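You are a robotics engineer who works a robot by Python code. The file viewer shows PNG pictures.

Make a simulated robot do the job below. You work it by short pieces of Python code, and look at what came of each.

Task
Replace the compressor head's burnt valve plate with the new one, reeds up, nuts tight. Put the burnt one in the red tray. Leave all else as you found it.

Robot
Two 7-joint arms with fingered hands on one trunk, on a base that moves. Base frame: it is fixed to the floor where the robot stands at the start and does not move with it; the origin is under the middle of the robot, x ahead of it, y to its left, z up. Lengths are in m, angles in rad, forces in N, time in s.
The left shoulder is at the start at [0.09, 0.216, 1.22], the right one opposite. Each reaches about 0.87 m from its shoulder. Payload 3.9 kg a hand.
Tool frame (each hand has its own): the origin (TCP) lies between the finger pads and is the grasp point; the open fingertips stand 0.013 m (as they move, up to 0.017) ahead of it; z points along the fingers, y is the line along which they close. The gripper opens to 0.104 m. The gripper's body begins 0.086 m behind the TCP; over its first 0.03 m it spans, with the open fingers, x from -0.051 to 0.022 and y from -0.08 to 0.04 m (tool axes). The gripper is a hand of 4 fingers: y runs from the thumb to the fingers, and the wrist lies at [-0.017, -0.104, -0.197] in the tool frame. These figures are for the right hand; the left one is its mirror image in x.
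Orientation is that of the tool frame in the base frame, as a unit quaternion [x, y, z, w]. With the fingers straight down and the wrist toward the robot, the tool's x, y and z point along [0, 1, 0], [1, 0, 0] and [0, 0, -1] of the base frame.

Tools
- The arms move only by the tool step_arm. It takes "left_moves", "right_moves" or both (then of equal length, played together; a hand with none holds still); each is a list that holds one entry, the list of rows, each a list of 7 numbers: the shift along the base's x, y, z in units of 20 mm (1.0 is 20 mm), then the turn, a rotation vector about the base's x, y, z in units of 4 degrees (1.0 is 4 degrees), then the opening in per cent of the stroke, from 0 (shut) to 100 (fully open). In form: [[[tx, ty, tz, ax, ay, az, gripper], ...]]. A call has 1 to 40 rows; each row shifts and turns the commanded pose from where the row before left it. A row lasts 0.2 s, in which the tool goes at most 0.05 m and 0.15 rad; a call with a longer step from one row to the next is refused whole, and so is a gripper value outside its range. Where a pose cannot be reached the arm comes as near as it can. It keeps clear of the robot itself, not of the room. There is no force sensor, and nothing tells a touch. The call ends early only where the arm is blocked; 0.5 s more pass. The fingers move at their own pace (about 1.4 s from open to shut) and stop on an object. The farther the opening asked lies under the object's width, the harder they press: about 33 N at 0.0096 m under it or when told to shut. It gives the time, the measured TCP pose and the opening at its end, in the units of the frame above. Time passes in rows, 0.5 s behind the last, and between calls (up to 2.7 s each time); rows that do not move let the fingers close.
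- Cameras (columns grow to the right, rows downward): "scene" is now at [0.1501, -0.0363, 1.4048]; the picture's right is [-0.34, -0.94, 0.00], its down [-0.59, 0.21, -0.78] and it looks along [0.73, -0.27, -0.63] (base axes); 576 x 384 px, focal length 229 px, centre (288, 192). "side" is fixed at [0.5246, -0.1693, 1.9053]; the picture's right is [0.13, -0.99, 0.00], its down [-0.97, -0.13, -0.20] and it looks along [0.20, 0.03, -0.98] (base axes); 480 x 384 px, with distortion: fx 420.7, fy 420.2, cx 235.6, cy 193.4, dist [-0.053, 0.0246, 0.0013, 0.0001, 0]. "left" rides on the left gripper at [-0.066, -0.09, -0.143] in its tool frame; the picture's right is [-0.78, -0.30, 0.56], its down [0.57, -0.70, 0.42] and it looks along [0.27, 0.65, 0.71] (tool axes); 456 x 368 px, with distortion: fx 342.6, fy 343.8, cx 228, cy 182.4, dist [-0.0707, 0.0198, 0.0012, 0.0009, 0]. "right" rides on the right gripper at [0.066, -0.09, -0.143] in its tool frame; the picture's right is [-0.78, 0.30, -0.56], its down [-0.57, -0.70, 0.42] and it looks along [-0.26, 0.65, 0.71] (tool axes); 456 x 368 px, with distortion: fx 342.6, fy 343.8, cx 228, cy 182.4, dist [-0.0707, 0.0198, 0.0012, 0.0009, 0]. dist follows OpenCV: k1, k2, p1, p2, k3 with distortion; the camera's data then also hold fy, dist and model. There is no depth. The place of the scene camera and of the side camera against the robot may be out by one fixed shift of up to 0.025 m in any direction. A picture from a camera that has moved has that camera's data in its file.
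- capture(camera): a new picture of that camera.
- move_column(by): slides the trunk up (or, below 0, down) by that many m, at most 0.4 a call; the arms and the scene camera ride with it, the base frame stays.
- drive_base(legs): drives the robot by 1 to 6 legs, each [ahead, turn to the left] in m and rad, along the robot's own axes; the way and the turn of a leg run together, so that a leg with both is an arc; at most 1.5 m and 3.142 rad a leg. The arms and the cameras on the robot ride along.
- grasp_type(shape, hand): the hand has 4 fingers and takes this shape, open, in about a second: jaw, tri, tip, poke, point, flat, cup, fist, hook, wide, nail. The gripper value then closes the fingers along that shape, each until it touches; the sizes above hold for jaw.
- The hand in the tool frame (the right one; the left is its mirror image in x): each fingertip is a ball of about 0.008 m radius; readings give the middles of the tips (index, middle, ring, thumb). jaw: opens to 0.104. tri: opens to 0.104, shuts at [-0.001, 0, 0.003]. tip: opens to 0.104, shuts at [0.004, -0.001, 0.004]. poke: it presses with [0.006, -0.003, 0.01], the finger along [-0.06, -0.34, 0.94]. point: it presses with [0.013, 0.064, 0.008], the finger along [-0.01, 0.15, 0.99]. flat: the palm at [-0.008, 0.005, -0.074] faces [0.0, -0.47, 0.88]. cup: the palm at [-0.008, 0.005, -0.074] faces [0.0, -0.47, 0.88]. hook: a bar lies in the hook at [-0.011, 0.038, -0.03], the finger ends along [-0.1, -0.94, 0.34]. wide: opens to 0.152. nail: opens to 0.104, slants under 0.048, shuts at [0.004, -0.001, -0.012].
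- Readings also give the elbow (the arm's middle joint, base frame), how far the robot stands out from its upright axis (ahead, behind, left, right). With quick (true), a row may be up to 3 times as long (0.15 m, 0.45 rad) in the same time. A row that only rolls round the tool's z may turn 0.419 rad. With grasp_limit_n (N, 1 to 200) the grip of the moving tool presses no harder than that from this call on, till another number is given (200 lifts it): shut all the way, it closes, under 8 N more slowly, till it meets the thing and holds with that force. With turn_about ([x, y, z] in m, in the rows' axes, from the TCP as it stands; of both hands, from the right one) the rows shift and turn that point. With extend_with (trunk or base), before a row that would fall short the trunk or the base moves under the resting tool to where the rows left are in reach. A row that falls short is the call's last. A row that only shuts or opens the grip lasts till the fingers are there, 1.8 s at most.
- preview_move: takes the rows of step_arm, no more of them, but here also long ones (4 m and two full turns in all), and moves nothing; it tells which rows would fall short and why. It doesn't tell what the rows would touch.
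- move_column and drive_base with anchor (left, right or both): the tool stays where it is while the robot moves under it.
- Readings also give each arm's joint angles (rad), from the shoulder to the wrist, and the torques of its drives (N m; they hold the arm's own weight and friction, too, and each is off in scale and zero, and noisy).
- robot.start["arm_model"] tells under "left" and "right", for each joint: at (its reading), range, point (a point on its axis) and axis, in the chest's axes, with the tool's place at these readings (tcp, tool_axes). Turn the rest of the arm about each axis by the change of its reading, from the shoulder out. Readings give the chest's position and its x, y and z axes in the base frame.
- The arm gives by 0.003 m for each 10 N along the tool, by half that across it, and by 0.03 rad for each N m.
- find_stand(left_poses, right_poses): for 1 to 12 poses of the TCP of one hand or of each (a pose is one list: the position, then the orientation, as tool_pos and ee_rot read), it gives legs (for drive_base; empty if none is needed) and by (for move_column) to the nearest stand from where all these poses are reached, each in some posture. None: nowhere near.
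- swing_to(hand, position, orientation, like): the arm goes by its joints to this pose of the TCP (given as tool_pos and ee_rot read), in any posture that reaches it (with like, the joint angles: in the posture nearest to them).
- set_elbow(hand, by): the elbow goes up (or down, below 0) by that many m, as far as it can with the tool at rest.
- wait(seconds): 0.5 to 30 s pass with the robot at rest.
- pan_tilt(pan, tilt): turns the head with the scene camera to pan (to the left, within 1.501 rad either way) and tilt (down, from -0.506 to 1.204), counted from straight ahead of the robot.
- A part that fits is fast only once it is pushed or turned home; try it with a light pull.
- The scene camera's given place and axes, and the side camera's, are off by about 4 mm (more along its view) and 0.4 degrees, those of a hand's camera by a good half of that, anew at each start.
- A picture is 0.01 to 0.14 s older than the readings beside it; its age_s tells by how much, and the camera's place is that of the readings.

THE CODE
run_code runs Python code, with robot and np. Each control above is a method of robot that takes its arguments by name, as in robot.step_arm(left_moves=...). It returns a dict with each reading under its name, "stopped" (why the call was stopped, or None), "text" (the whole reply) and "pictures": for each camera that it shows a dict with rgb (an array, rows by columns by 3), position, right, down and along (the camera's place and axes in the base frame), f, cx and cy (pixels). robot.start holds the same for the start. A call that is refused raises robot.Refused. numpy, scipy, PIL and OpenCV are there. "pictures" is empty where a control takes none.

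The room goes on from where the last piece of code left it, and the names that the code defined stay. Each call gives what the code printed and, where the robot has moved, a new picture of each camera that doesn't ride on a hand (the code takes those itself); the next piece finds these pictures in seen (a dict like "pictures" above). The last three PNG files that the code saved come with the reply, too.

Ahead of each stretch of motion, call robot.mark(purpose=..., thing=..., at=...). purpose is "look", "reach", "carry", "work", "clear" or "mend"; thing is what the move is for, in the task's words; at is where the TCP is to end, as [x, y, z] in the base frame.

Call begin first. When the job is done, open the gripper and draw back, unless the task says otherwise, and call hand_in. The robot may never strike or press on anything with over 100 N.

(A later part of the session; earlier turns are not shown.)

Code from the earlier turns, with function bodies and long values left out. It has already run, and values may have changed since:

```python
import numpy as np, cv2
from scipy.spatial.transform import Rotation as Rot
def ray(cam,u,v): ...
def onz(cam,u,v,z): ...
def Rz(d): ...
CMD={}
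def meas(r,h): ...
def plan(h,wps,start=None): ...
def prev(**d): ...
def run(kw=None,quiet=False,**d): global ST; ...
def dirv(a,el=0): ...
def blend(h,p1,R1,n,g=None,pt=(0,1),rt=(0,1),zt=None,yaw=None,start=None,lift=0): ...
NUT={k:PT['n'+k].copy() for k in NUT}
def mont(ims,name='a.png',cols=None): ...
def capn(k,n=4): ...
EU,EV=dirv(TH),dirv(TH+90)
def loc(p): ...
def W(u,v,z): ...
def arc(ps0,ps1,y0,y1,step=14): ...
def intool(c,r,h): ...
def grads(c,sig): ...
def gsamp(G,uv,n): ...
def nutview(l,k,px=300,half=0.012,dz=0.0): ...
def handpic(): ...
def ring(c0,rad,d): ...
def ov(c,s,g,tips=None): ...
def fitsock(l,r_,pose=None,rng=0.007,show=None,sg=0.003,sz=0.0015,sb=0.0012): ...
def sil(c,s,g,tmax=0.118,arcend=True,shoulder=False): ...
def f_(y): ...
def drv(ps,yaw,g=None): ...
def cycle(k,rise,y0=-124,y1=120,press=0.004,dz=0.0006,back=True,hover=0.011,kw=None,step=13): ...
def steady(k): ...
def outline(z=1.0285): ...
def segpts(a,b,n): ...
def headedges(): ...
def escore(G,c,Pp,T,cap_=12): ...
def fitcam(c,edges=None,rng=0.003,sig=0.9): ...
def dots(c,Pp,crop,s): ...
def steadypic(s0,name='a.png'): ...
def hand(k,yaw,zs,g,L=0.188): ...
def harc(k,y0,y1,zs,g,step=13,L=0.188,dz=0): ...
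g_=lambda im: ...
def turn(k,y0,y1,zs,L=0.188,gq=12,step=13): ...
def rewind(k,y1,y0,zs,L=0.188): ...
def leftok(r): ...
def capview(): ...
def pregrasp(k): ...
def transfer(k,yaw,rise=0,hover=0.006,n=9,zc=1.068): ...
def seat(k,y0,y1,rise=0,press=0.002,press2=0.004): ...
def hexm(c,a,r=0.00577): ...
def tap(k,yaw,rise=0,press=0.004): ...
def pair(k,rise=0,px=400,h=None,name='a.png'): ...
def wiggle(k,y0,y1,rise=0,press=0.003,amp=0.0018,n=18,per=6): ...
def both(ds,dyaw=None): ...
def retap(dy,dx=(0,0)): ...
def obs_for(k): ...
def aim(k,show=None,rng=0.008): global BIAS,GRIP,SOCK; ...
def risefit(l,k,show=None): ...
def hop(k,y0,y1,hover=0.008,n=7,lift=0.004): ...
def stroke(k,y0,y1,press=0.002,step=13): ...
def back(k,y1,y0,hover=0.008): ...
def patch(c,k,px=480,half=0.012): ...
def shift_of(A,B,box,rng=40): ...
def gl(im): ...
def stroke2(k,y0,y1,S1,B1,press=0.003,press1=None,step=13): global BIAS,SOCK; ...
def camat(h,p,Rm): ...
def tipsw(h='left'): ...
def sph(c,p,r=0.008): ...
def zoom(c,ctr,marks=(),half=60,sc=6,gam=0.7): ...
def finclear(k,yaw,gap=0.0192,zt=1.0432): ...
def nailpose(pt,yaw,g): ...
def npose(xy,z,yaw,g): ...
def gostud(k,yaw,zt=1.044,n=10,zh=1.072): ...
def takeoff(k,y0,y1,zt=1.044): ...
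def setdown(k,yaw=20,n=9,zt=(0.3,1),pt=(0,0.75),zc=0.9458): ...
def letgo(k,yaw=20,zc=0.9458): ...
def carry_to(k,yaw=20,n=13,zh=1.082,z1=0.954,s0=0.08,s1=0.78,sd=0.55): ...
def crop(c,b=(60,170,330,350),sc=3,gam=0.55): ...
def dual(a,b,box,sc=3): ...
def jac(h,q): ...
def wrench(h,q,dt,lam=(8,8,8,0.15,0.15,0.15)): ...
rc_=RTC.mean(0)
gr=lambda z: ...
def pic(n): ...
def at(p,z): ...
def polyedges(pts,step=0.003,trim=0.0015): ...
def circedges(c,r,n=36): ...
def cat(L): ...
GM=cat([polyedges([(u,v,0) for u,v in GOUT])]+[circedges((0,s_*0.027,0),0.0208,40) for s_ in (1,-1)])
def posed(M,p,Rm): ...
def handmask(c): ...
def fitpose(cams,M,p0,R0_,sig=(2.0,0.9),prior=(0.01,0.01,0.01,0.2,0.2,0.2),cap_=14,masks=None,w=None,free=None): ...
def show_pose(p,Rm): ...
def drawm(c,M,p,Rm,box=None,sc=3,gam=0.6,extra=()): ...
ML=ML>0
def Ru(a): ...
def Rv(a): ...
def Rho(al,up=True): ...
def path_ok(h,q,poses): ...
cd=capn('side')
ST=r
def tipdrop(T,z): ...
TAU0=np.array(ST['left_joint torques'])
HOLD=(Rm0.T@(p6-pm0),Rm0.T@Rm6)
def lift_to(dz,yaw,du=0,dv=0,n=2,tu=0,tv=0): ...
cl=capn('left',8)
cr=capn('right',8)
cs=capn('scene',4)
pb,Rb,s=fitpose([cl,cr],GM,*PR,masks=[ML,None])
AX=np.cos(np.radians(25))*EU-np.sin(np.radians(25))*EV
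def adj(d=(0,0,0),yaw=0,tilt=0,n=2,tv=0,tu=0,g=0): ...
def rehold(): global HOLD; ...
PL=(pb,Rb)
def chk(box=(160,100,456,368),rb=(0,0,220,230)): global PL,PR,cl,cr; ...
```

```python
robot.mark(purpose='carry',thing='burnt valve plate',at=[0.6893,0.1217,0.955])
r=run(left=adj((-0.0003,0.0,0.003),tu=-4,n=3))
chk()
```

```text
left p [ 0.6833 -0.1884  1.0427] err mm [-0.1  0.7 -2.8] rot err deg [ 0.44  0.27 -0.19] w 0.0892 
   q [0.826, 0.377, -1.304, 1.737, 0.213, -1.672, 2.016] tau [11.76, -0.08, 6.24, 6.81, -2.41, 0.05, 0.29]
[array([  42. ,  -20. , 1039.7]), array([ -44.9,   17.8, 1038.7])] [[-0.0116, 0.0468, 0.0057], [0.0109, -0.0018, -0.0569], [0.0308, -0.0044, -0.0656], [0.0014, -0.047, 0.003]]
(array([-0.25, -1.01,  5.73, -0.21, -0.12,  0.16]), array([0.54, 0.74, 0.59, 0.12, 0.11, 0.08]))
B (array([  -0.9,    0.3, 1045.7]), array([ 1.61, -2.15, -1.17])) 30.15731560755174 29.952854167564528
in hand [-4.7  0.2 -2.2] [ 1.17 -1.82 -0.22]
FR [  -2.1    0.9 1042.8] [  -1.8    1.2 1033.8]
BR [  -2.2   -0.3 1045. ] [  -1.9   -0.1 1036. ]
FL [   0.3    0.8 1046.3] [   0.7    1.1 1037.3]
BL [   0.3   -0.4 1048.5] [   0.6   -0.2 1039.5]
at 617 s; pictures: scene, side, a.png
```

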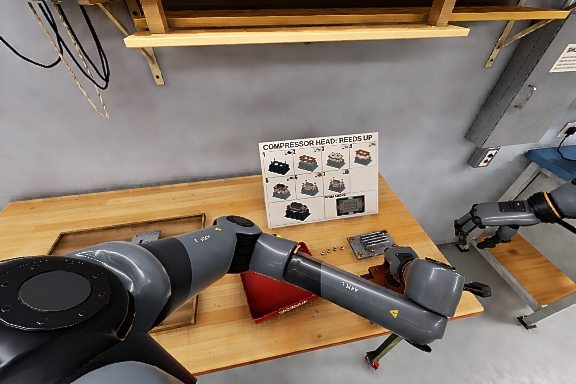

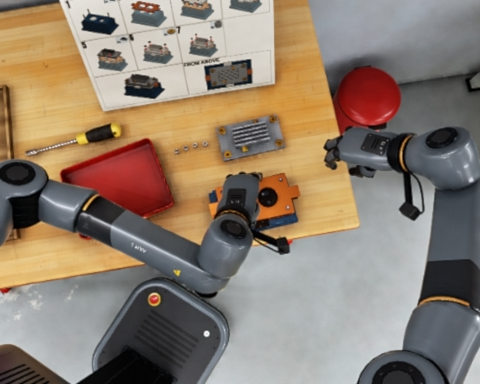

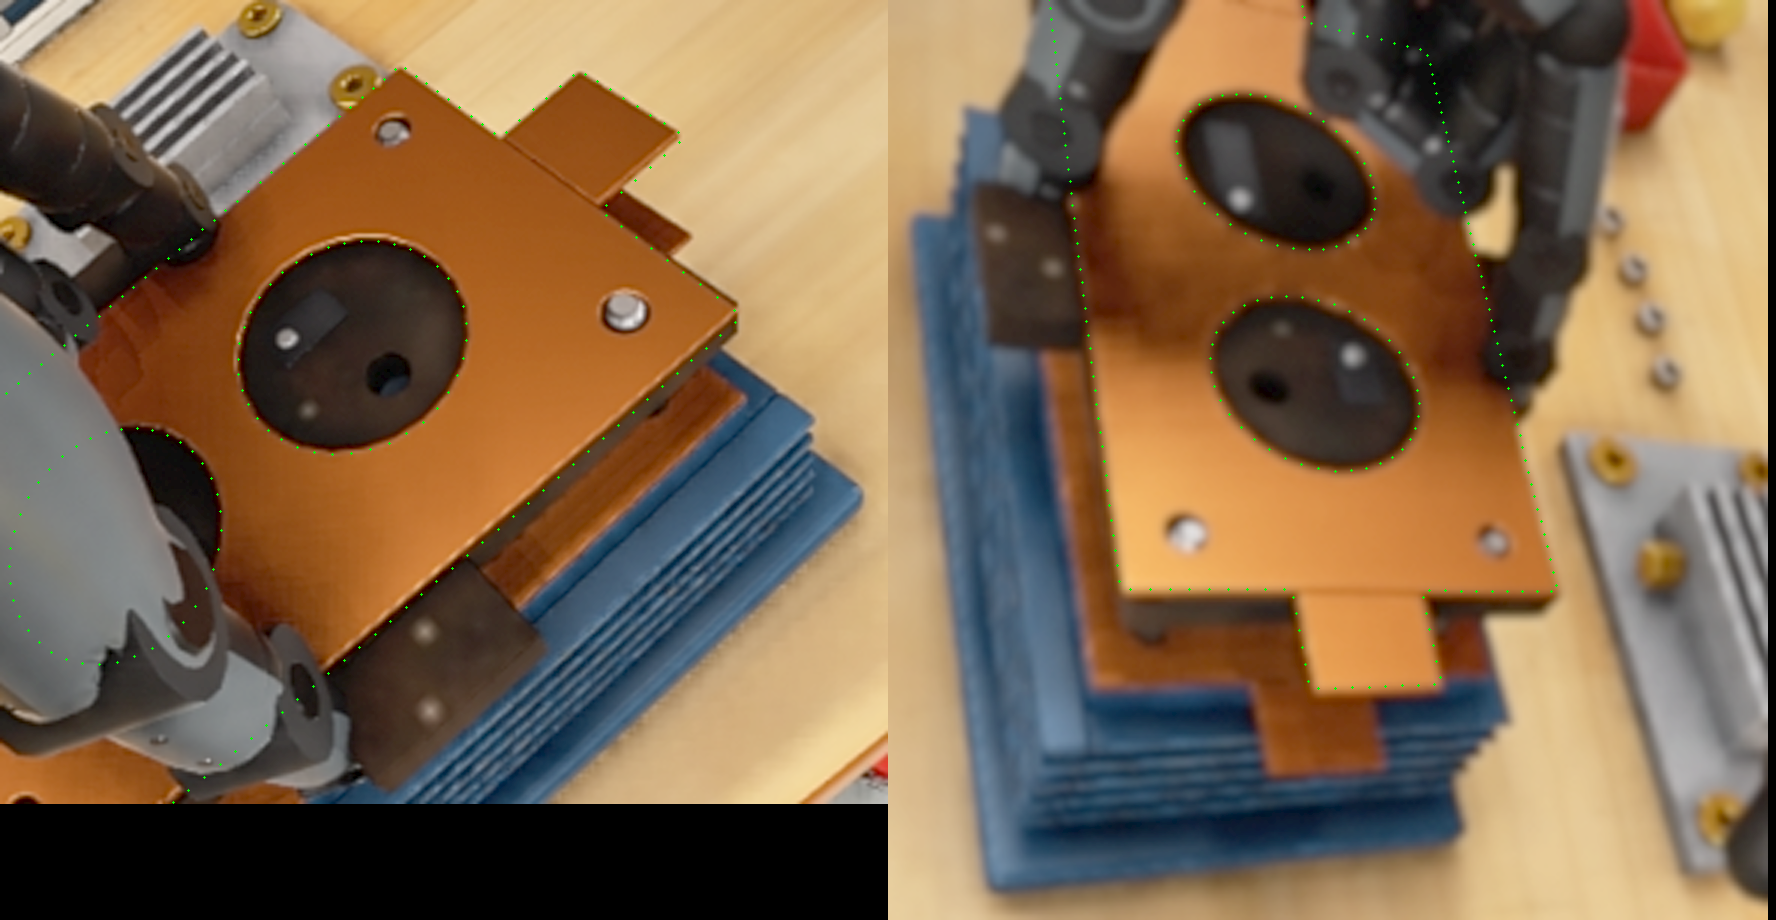

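```python
r=run(left=adj((0,0.0,0.016),tu=-1.2,tv=1.0,n=4))
chk()
```

```text
left p [ 0.6841 -0.1893  1.0596] err mm [ 0.7 -0.3 -1.8] rot err deg [ 0.11 -0.01 -0.3 ] w 0.0893 
   q [0.836, 0.403, -1.283, 1.787, 0.229, -1.677, 2.026] tau [11.05, 0.37, 5.73, 6.61, -1.74, -0.07, 0.04]
[array([  42.3,  -21.3, 1056.7]), array([ -45.1,   13.2, 1055.3])] [[-0.0116, 0.0468, 0.0057], [0.0109, -0.0018, -0.0569], [0.0308, -0.0044, -0.0656], [-0.002, -0.0467, 0.0042]]
(array([-0.22,  0.32,  4.55, -0.01,  0.05,  0.01]), array([0.55, 0.75, 0.59, 0.12, 0.11, 0.08]))
B (array([  -2.3,   -3.8, 1062.1]), array([-4.85,  1.21, -4.94])) 31.230100896846864 30.614122489562458
in hand [-8.  -0.8 -1. ] [-4.91  2.46 -3.62]
FR [  -7.5   -0.8 1067.9] [  -7.7   -1.5 1058.9]
BR [  -7.7   -6.  1066.9] [  -7.9   -6.7 1057.9]
FL [   3.1   -1.7 1057.3] [   2.9   -2.4 1048.4]
BL [   2.8   -6.9 1056.3] [   2.6   -7.6 1047.3]
at 618 s; pictures: scene, side, a.png
```

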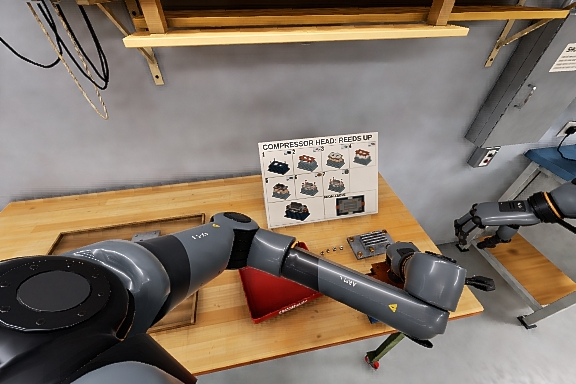

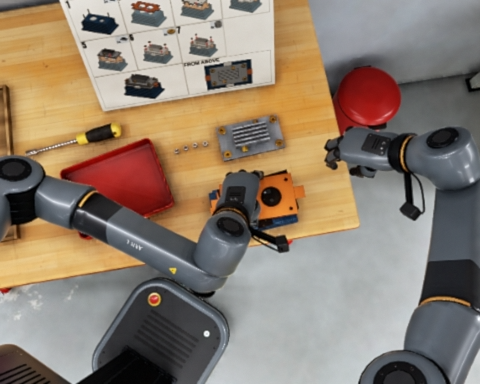

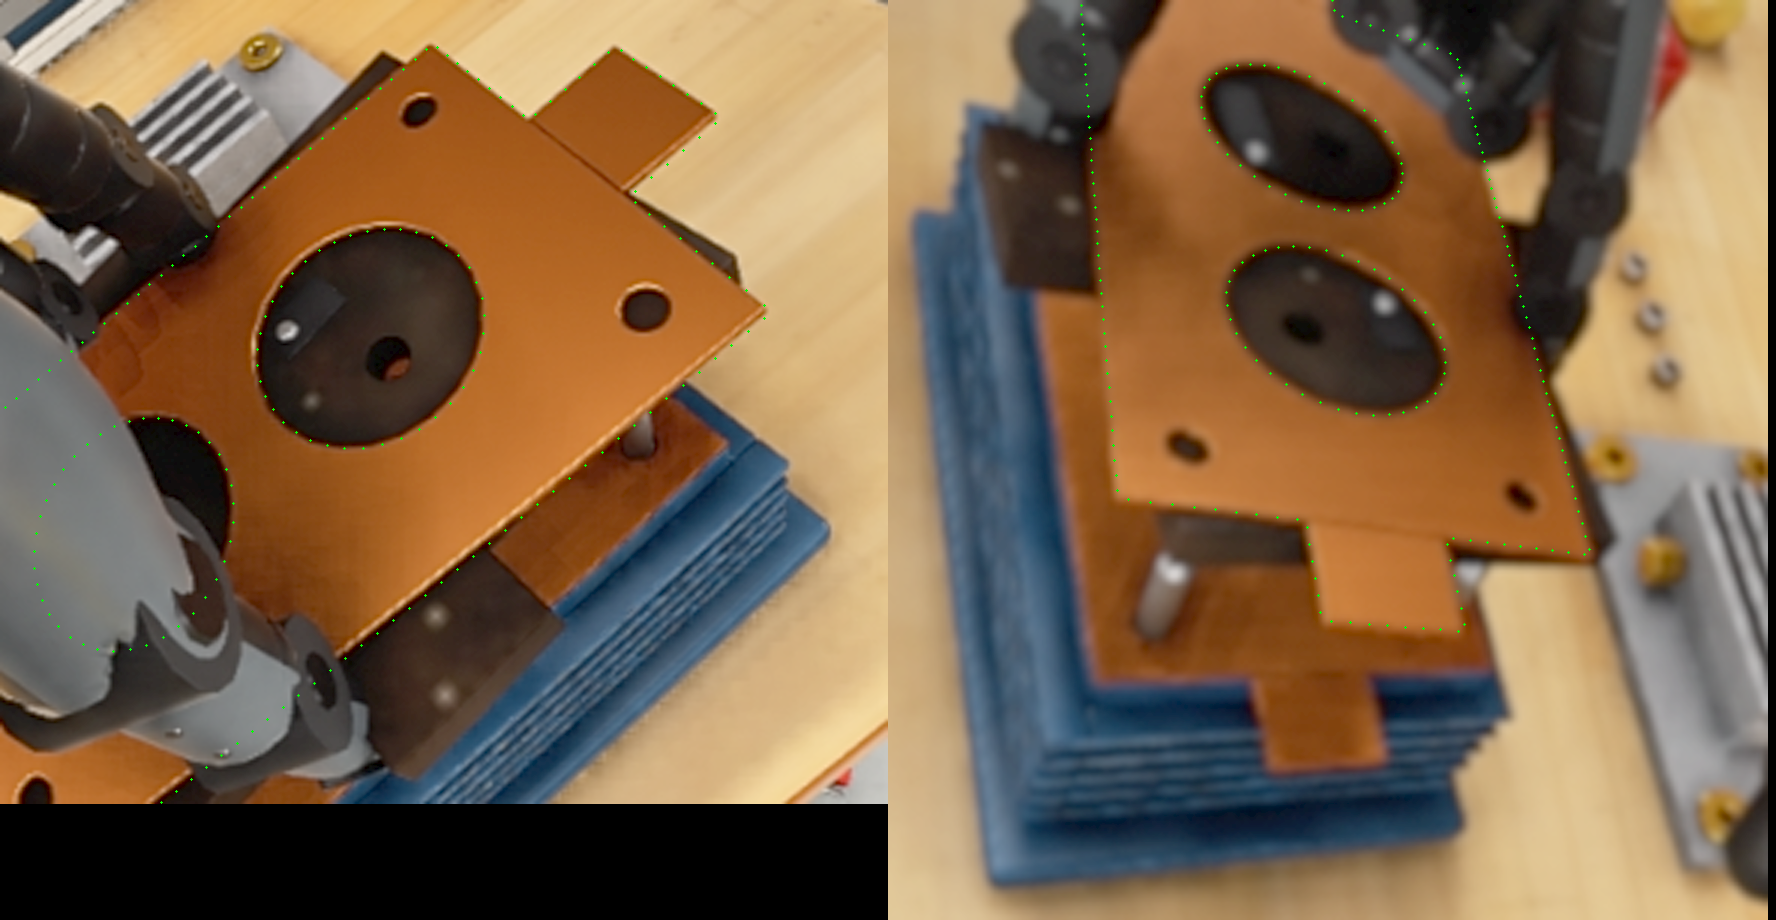

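```python
cl=capn('left',6);cr=capn('right',6)
pg_,Rg_=PL
def onplane(c,u,v,p0,n):
    d=ray(c,u,v);d=np.ravel(d);o=c['position'];return o+d*((p0-o)@n/(d@n))
n_=Rg_[:,2];p0=pg_-0.0015*n_
def L3(x,y): return (160+x/3,100+y/3)
for nm,(x,y) in dict(BR=(385,52),FR=(735,256),tabO=(563,618),tabR=(495,553)).items():
    q=onplane(cl,*L3(x,y),p0,n_);print(nm,np.round(Rg_.T@(q-pg_)*1e3,1),np.round(loc(q)*1e3,1))
cs=capn('scene');cd=capn('side')
a_=dirv(29.5);b_=dirv(119.5)
def trayo(z,ha=0.081,hb=0.106): return np.array([at(np.r_[rc_[:2],0]+sa*ha*a_+sb*hb*b_,z) for sa,sb in((-1,-1),(1,-1),(1,1),(-1,1),(-1,-1))])
mont([cv2.resize(g_(cl['rgb']),None,fx=2,fy=2,interpolation=cv2.INTER_CUBIC),zoom(cr,W(0.1,0.22,0.96),marks=[trayo(0.965)],half=90,sc=4)],'a.png')
mont([zoom(cd,at(rc_,0.96),marks=[trayo(0.965),trayo(0.941)],half=80,sc=5),zoom(cs,at(rc_,0.96),marks=[trayo(0.965),trayo(0.941)],half=66,sc=6)],'b.png')
```

```text
Traceback (most recent call last):
  File "code221", line 8, in <module>
    q=onplane(cl,*L3(x,y),p0,n_);print(nm,np.round(Rg_.T@(q-pg_)*1e3,1),np.round(loc(q)*1e3,1))
  File "code221", line 4, in onplane
    d=ray(c,u,v);d=np.ravel(d);o=c['position'];return o+d*((p0-o)@n/(d@n))
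                                                                     ~^~
ValueError: matmul: Input operand 1 has a mismatch in its core dimension 0, with gufunc signature (n?,k),(k,m?)->(n?,m?) (size 3 is different from 6)
at 618 s; pictures: none, as the robot has not moved
```

```python
def onplane(c,u,v,p0,n):
    o,d=ray(c,u,v);return o+d*((p0-o)@n/(d@n))
for nm,(x,y) in dict(BR=(385,52),FR=(735,256),tabO=(563,618),tabR=(495,553)).items():
    q=onplane(cl,*L3(x,y),p0,n_);print(nm,np.round(Rg_.T@(q-pg_)*1e3,1),np.round(loc(q)*1e3,1))
cs=capn('scene');cd=capn('side')
a_=dirv(29.5);b_=dirv(119.5)
def trayo(z,ha=0.081,hb=0.106): return np.array([at(np.r_[rc_[:2],0]+sa*ha*a_+sb*hb*b_,z) for sa,sb in((-1,-1),(1,-1),(1,1),(-1,1),(-1,-1))])
mont([cv2.resize(g_(cl['rgb']),None,fx=2,fy=2,interpolation=cv2.INTER_CUBIC),zoom(cr,W(0.1,0.22,0.96),marks=[trayo(0.965)],half=90,sc=4)],'a.png')
mont([zoom(cd,at(rc_,0.96),marks=[trayo(0.965),trayo(0.941)],half=80,sc=5),zoom(cs,at(rc_,0.96),marks=[trayo(0.965),trayo(0.941)],half=66,sc=6)],'b.png')
```

```text
BR [ 50.5 -67.1  -1.5] [  42.3  -75.  1065.4]
FR [-31.2 -77.6  -1.5] [ -40.   -78.3 1067.8]
tabO [-56.1 -22.7  -1.5] [ -60.1  -21.6 1063.5]
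tabR [-43.  -20.9  -1.5] [ -47.   -21.  1063.1]
at 618 s; pictures: a.png, b.png
```

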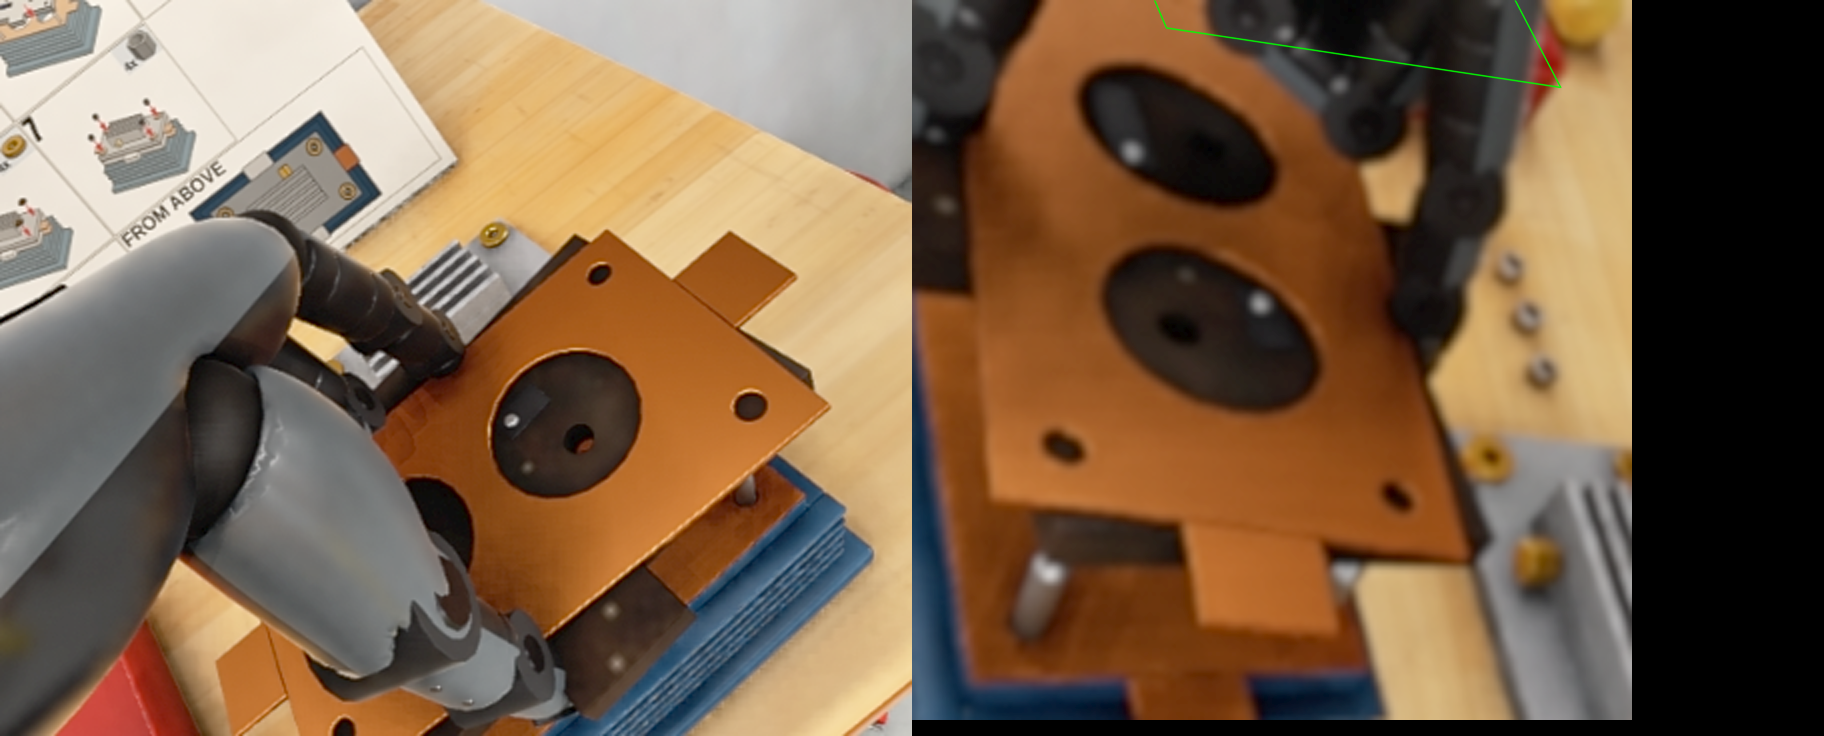

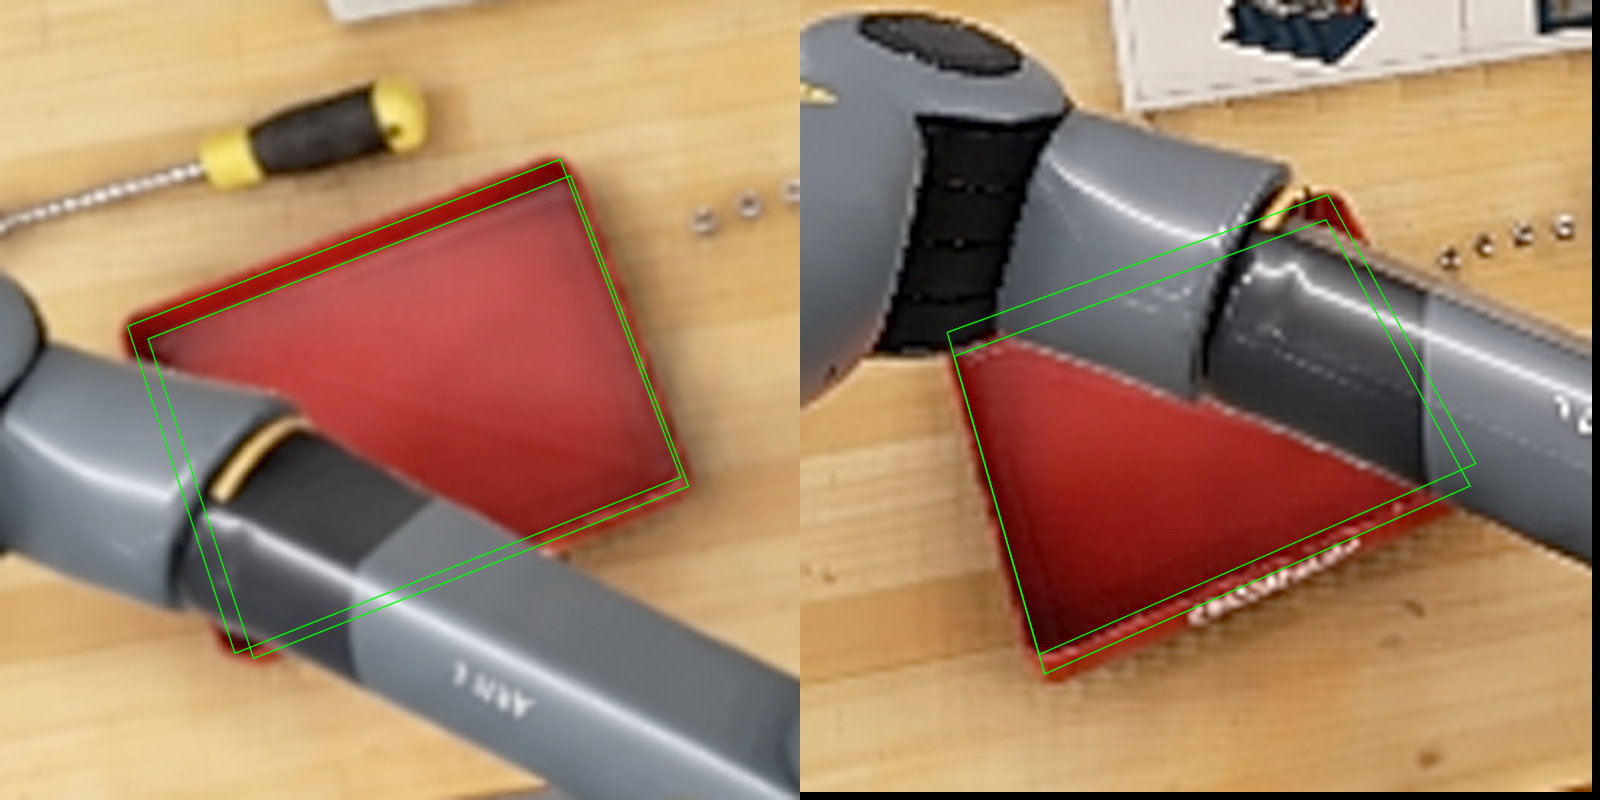

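```python
pm,Rm=meas(ST,'left')
Rp=Rg_@Rz(7.3);pp=pg_+Rg_@np.array([0.00025,0.00105,-0.0015])
PH=(Rm.T@(pp-pm),Rm.T@Rp)
def hand_for(pt,Rt,H=None):
    H=H or PH;Rh_=Rt@H[1].T;return pt-Rh_@H[0],Rh_
Rt=Rz(29.5)@Rot.from_euler('x',-6,degrees=True).as_matrix()
pt=at(np.r_[rc_[:2],0]-0.0255*b_,0.9562)
ph,Rh_=hand_for(pt,Rt);print(ph,np.round(np.degrees(Rot.from_matrix(Rh_@Rm.T).as_rotvec()),1),loc(pt))
hov=ph+[0,0,0.028]
p0_,R0c,_=CMD['left']
path=[(p0_+[0,0,0.006],R0c,0),(p0_+[0,0.002,0.013],R0c,0)]
path+=blend('left',hov,Rh_,16,g=0,start=path[-1],zt=(0.58,1),pt=(0,0.9))
for p_,R_,g in path:
    c=p_+R_@PH[0];print(np.round(loc(c)*1e3),end=' ')
print()
prev(left=path)
```

```text
[0.7013 0.1063 0.9552] [-0.4 -2.   6.4] [0.1199 0.2669 0.9562]
[  -3.   -2. 1068.] [  -2.   -1. 1075.] [   2.    8. 1075.] [   8.   22. 1075.] [  16.   38. 1075.] [  25.   58. 1075.] [  35.   80. 1075.] [  46.  104. 1075.] [  57.  128. 1075.] [  68.  153. 1075.] [  79.  177. 1075.] [  89.  200. 1070.] [  99.  220. 1058.] [ 107.  238. 1041.] [ 114.  253. 1023.] [ 118.  264. 1006.] [120. 267. 992.] [120. 267. 984.] 
every row is in reach
left fingertips at the last pose, as now bent (base frame): [[0.75, 0.104, 0.982], [0.692, 0.127, 1.037], [0.686, 0.146, 1.041], [0.656, 0.094, 0.978]]
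at 618 s; pictures: scene, side
```

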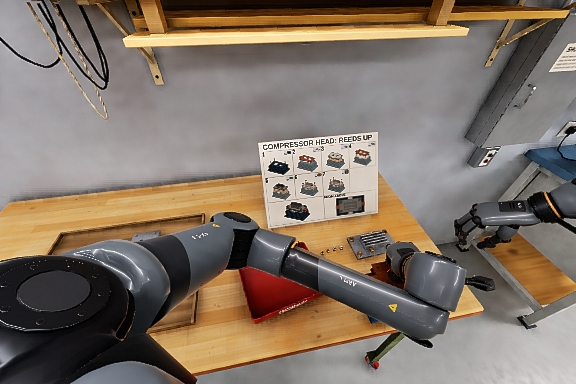

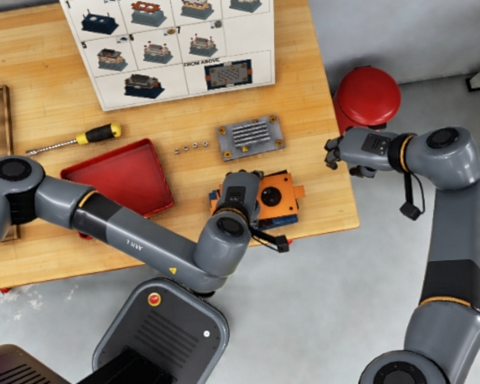

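```python
r=run(left=path)
print(r['left_fingertips'],r['left_width'])
pm,Rm=meas(ST,'left')
cl=capn('left',4)
p6,Rm6,s=fitpose([cl],GM,pm+Rm@HOLD[0],Rm@HOLD[1],masks=[ML],sig=(3,1.8,0.9))
def in_tray(p): return np.round(np.array([(p-at(rc_,0))@a_,(p-at(rc_,0))@b_,p[2]])*1e3,1)
print(in_tray(p6),np.round(np.degrees(Rot.from_matrix(Rz(-29.5)@Rm6).as_rotvec()),1),s)
print('in hand',np.round(Rm.T@(p6-pm)*1e3,1),np.round(np.degrees(Rot.from_matrix((Rm@HOLD[1]).T@Rm6).as_rotvec()),2))
mont([drawm(cl,GM,p6,Rm6,sc=3,extra=[trayo(0.965),trayo(0.941)])],'a.png')
```

```text
left p [0.702  0.1064 0.9826] err mm [ 0.7  0.1 -0.6] rot err deg [ 0.19  0.08 -0.  ] w 0.0893 
   q [0.262, 1.232, -1.236, 2.25, -0.122, -1.286, 2.201] tau [5.4, 6.14, 4.01, 7.62, -1.71, -0.31, 0.09]
[[-0.0116, 0.0468, 0.0057], [0.0109, -0.0018, -0.0569], [0.0308, -0.0044, -0.0656], [0.0011, -0.0464, 0.0046]] 0.0893
[  1.  -25.8 985.1] [-4.9 -0.2 -8.7] 16.639028366515273
in hand [-7.  -0.4 -1.2] [ 0.88  0.31 -1.39]
at 622 s; pictures: scene, side, a.png
```

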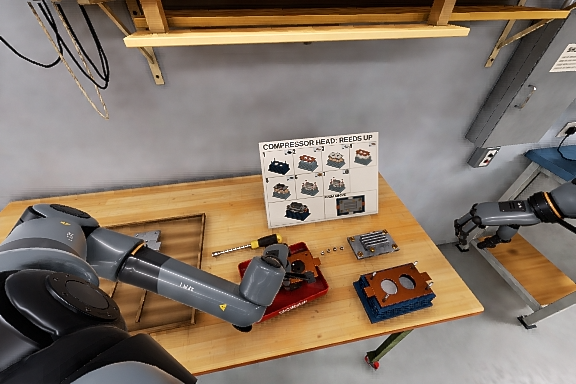

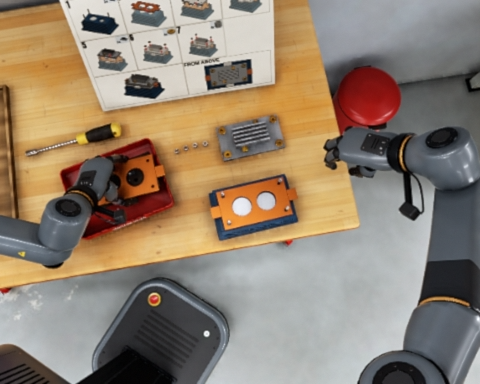

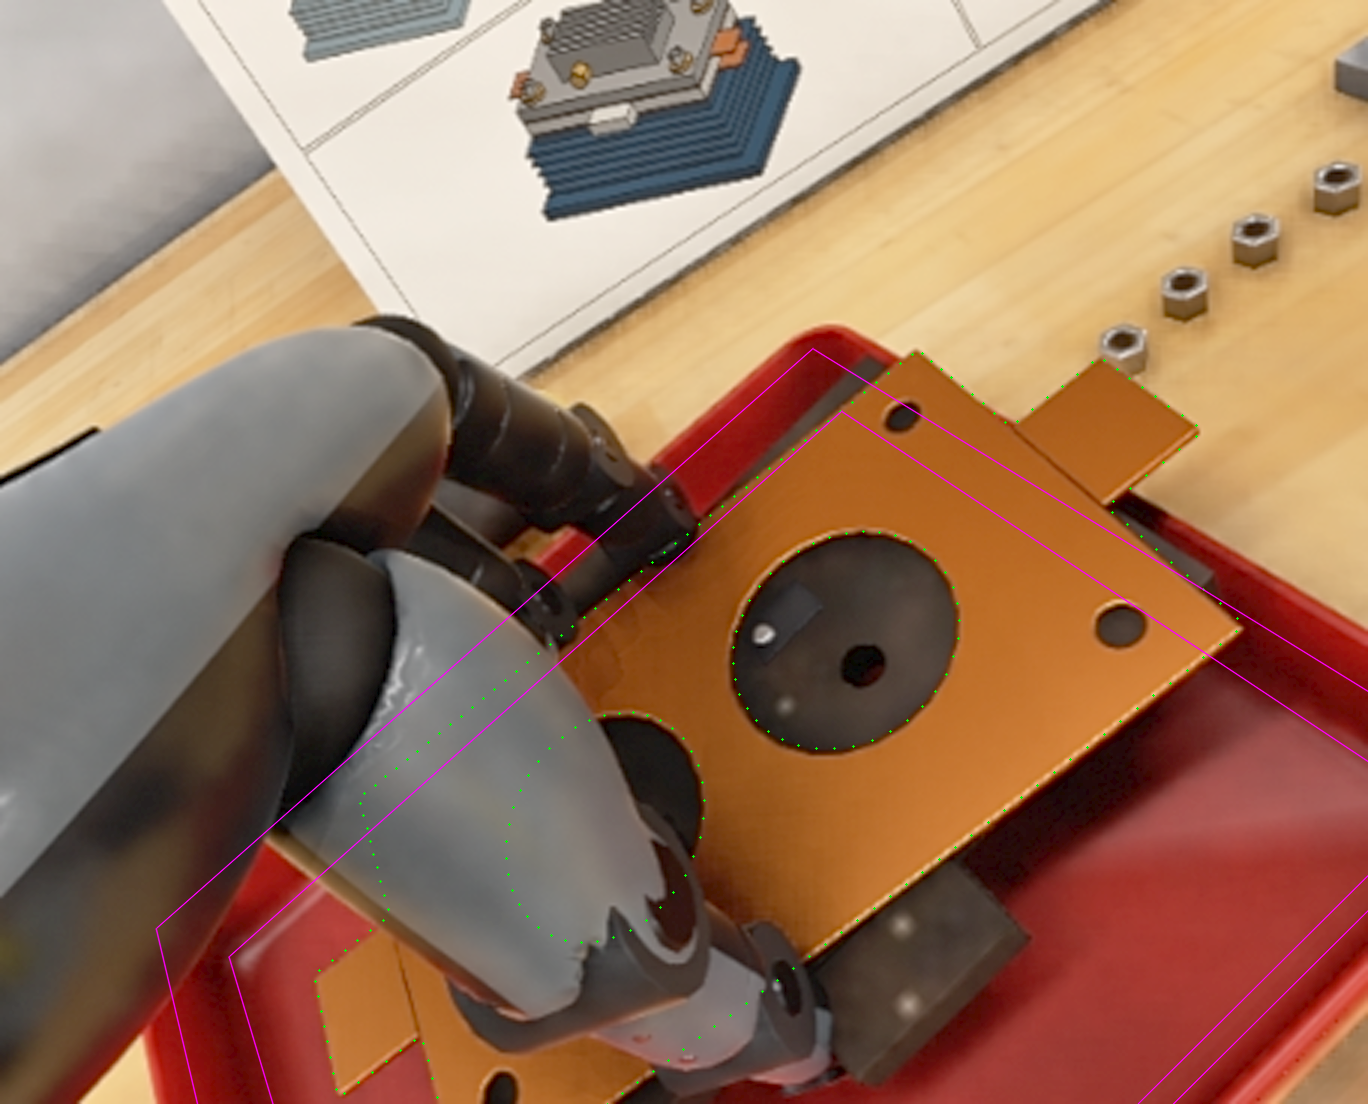

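```python
mont([crop(cl,(340,130,456,270),sc=7,gam=0.5)],'a.png')
for nm,(x,y,z) in dict(out1=(1362,624,.965),out2=(1140,498,.965),fl1=(1362,762,.941),fl2=(1235,683,.941),bk=(700,425,.965),cor=(833,326,.965)).items():
    print(nm,in_tray(onz(cl,x/3,y/3,z)))
n_=Rm6[:,2];p0=p6-0.0015*n_
for nm,(x,y) in dict(BR=(868,357),FR=(1213,572),tabO=(1028,935)).items():
    print(nm,in_tray(onplane(cl,x/3,y/3,p0,n_)))
print('tab',in_tray(p6+Rm6@[0.0125,-0.094,0]),in_tray(p6+Rm6@[-0.0125,-0.094,0]),'gasket corner',in_tray(p6+Rm6@[0.042,-0.074,0]))
```

```text
out1 [ -55.7 -115.4  965. ]
out2 [ -11.3 -114.8  965. ]
fl1 [ -64.8 -105.2  941. ]
fl2 [ -40.1 -104.   941. ]
bk [ 87.  -72.4 965. ]
cor [  82.2 -114.1  965. ]
BR [ 41.1 -99.2 989.7]
FR [-42.2 -97.4 989.8]
tabO [-59.1 -38.9 984.9]
tab [  -0.9 -120.3  993.2] [ -25.6 -116.5  992.9] gasket corner [  31.3 -105.   991.8]
at 622 s; pictures: a.png
```

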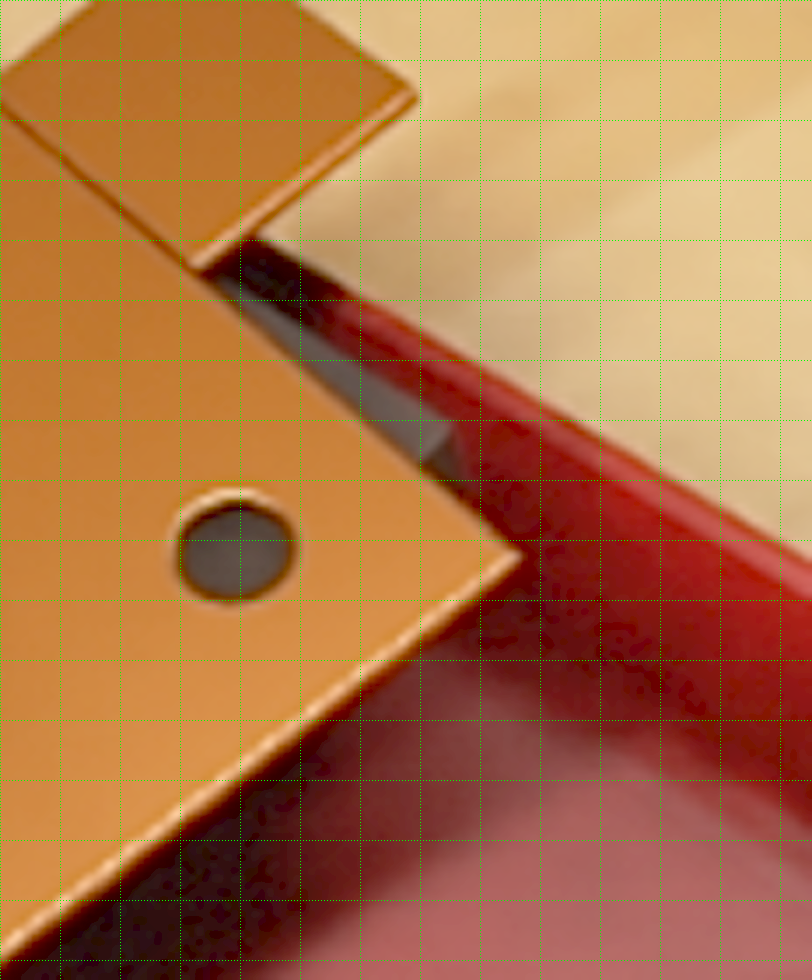

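```python
p0_,R0c,_=CMD['left'];c=p0_+R0c@PH[0]
Rn=Rz(1.3)@Rot.from_rotvec(a_*np.radians(-0.8)).as_matrix()
p1=c+Rn@(p0_-c)-0.0052*b_
TAU1=np.array(ST['left_joint torques'])
r=run(left=plan('left',[dict(p=p1+[0,0,-0.014],R=Rn@R0c,n=2),dict(p=p1+[0,0,-0.024],n=2),dict(p=p1+[0,0,-0.029],n=2)]))
print(r['left_fingertips'],r['left_width'],[in_tray(t) for t in tipsw()[[0,3]]])
print(wrench('left',r['left_joint angles'],np.array(r['left_joint torques'])-TAU1))
pm,Rm=meas(ST,'left')
cl=capn('left',4)
p6,Rm6,s=fitpose([cl],GM,pm+Rm@HOLD[0],Rm@HOLD[1],masks=[ML],sig=(3,1.8,0.9))
print(in_tray(p6),np.round(np.degrees(Rot.from_matrix(Rz(-29.5)@Rm6).as_rotvec()),1),s)
print('in hand',np.round(Rm.T@(p6-pm)*1e3,1),np.round(np.degrees(Rot.from_matrix((Rm@HOLD[1]).T@Rm6).as_rotvec()),2))
mont([drawm(cl,GM,p6,Rm6,sc=3,extra=[trayo(0.965,0.087,0.115),trayo(0.941)])],'a.png')
```

```text
left p [0.7042 0.1012 0.9577] err mm [ 0.5 -0.5  3.6] rot err deg [-0.14  0.48 -0.27] w 0.0893 
   q [0.244, 1.168, -1.246, 2.159, -0.164, -1.251, 2.232] tau [4.06, 6.1, 2.08, 5.02, -0.78, 0.01, -0.09]
[[-0.0116, 0.0468, 0.0057], [0.0109, -0.0018, -0.0569], [0.0308, -0.0044, -0.0656], [0.0001, -0.0463, 0.0046]] 0.0893 [array([ 44.2, -50.8, 956.5]), array([-41.5, -12.8, 951.3])]
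(array([ 2.38, -2.7 , -9.76,  0.03, -0.03, -0.11]), array([0.65, 0.7 , 0.83, 0.11, 0.12, 0.08]))
[  2.4 -31.1 963.9] [-7.9 -1.6 -7.3] 16.55672258334219
in hand [-6.9  1.5 -4.7] [-1.07 -1.62 -1.2 ]
at 623 s; pictures: scene, side, a.png
```

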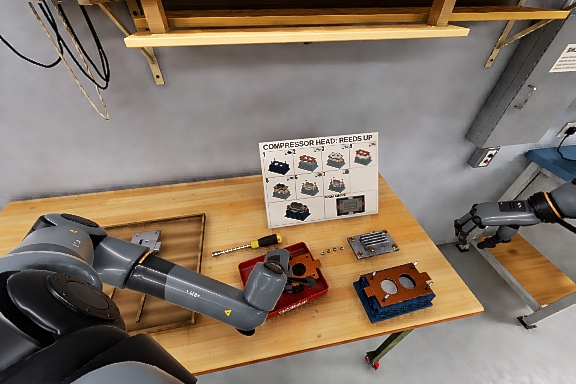

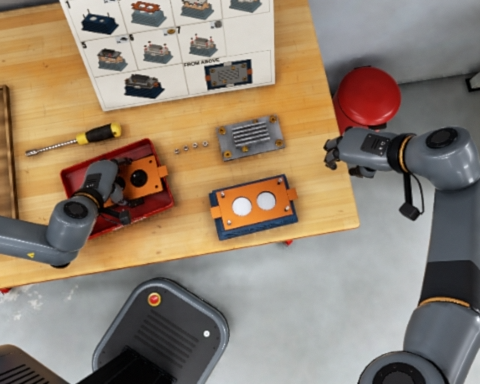

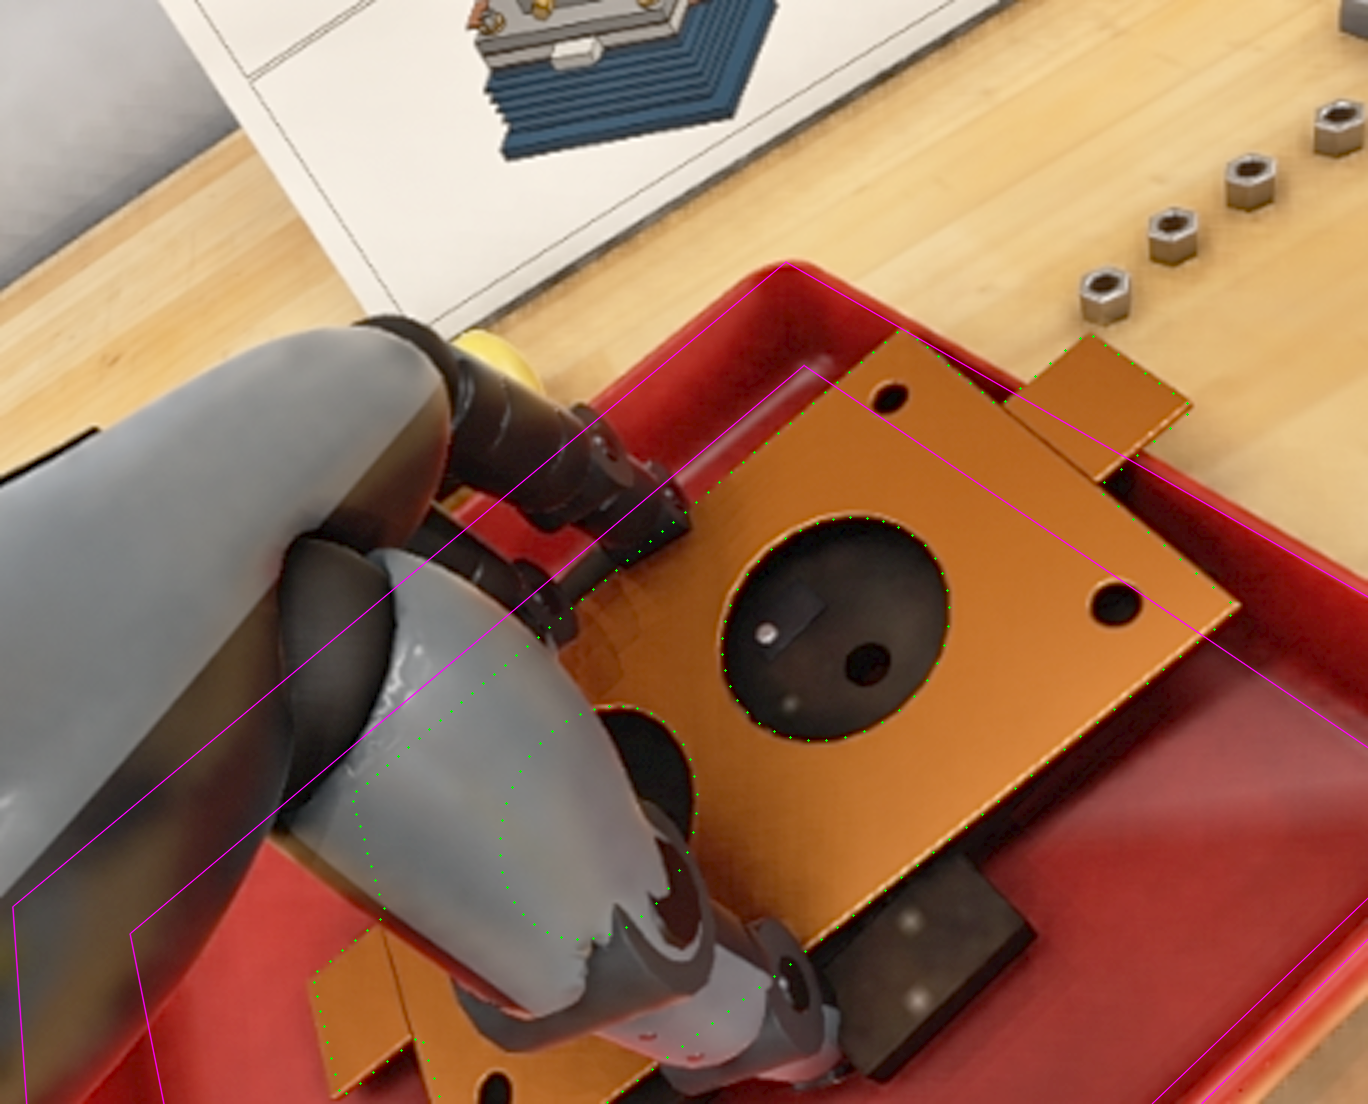

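```python
p0_,R0c,_=CMD['left']
robot.mark(purpose='clear',thing='burnt valve plate',at=list(map(float,p0_+[0,0,0.05])))
p1=p0_+[0,0,0.002]
r=run(left=[(p1,R0c,0),(p1,R0c,100),(p1,R0c,100),(p1+[0,0,0.008],R0c,100),(p1+[0,0,0.025],R0c,100),(p1+[0,0,0.045],R0c,100)])
print(r['left_fingertips'],r['left_width'])
cl=capn('left',4);GT_CAM=cl
p7,Rm7,s=fitpose([cl],GM,p6,Rm6,masks=[ML],sig=(3,1.8,0.9))
print(in_tray(p7),np.round(np.degrees(Rot.from_matrix(Rz(-29.5)@Rm7).as_rotvec()),1),s)
GT=(p7,Rm7)
mont([drawm(cl,GM,p7,Rm7,sc=3,extra=[trayo(0.973,0.083,0.114)])],'a.png')
```

```text
left p [0.7049 0.1008 1.0009] err mm [ 1.2 -0.9 -0.2] rot err deg [-0.09 -0.   -0.22] w 0.0898 
   q [0.272, 1.25, -1.213, 2.293, -0.096, -1.314, 2.21] tau [4.11, 5.98, 2.86, 5.7, -1.1, -0.13, 0.01]
[[-0.0118, 0.0578, 0.0028], [0.0112, -0.0045, -0.046], [0.029, -0.0079, -0.0533], [-0.0009, -0.0598, 0.0013]] 0.0898
[  0.3 -29.3 964.2] [-7.1 -1.3 -8.2] 16.790816610511737
at 631 s; pictures: scene, side, a.png
```

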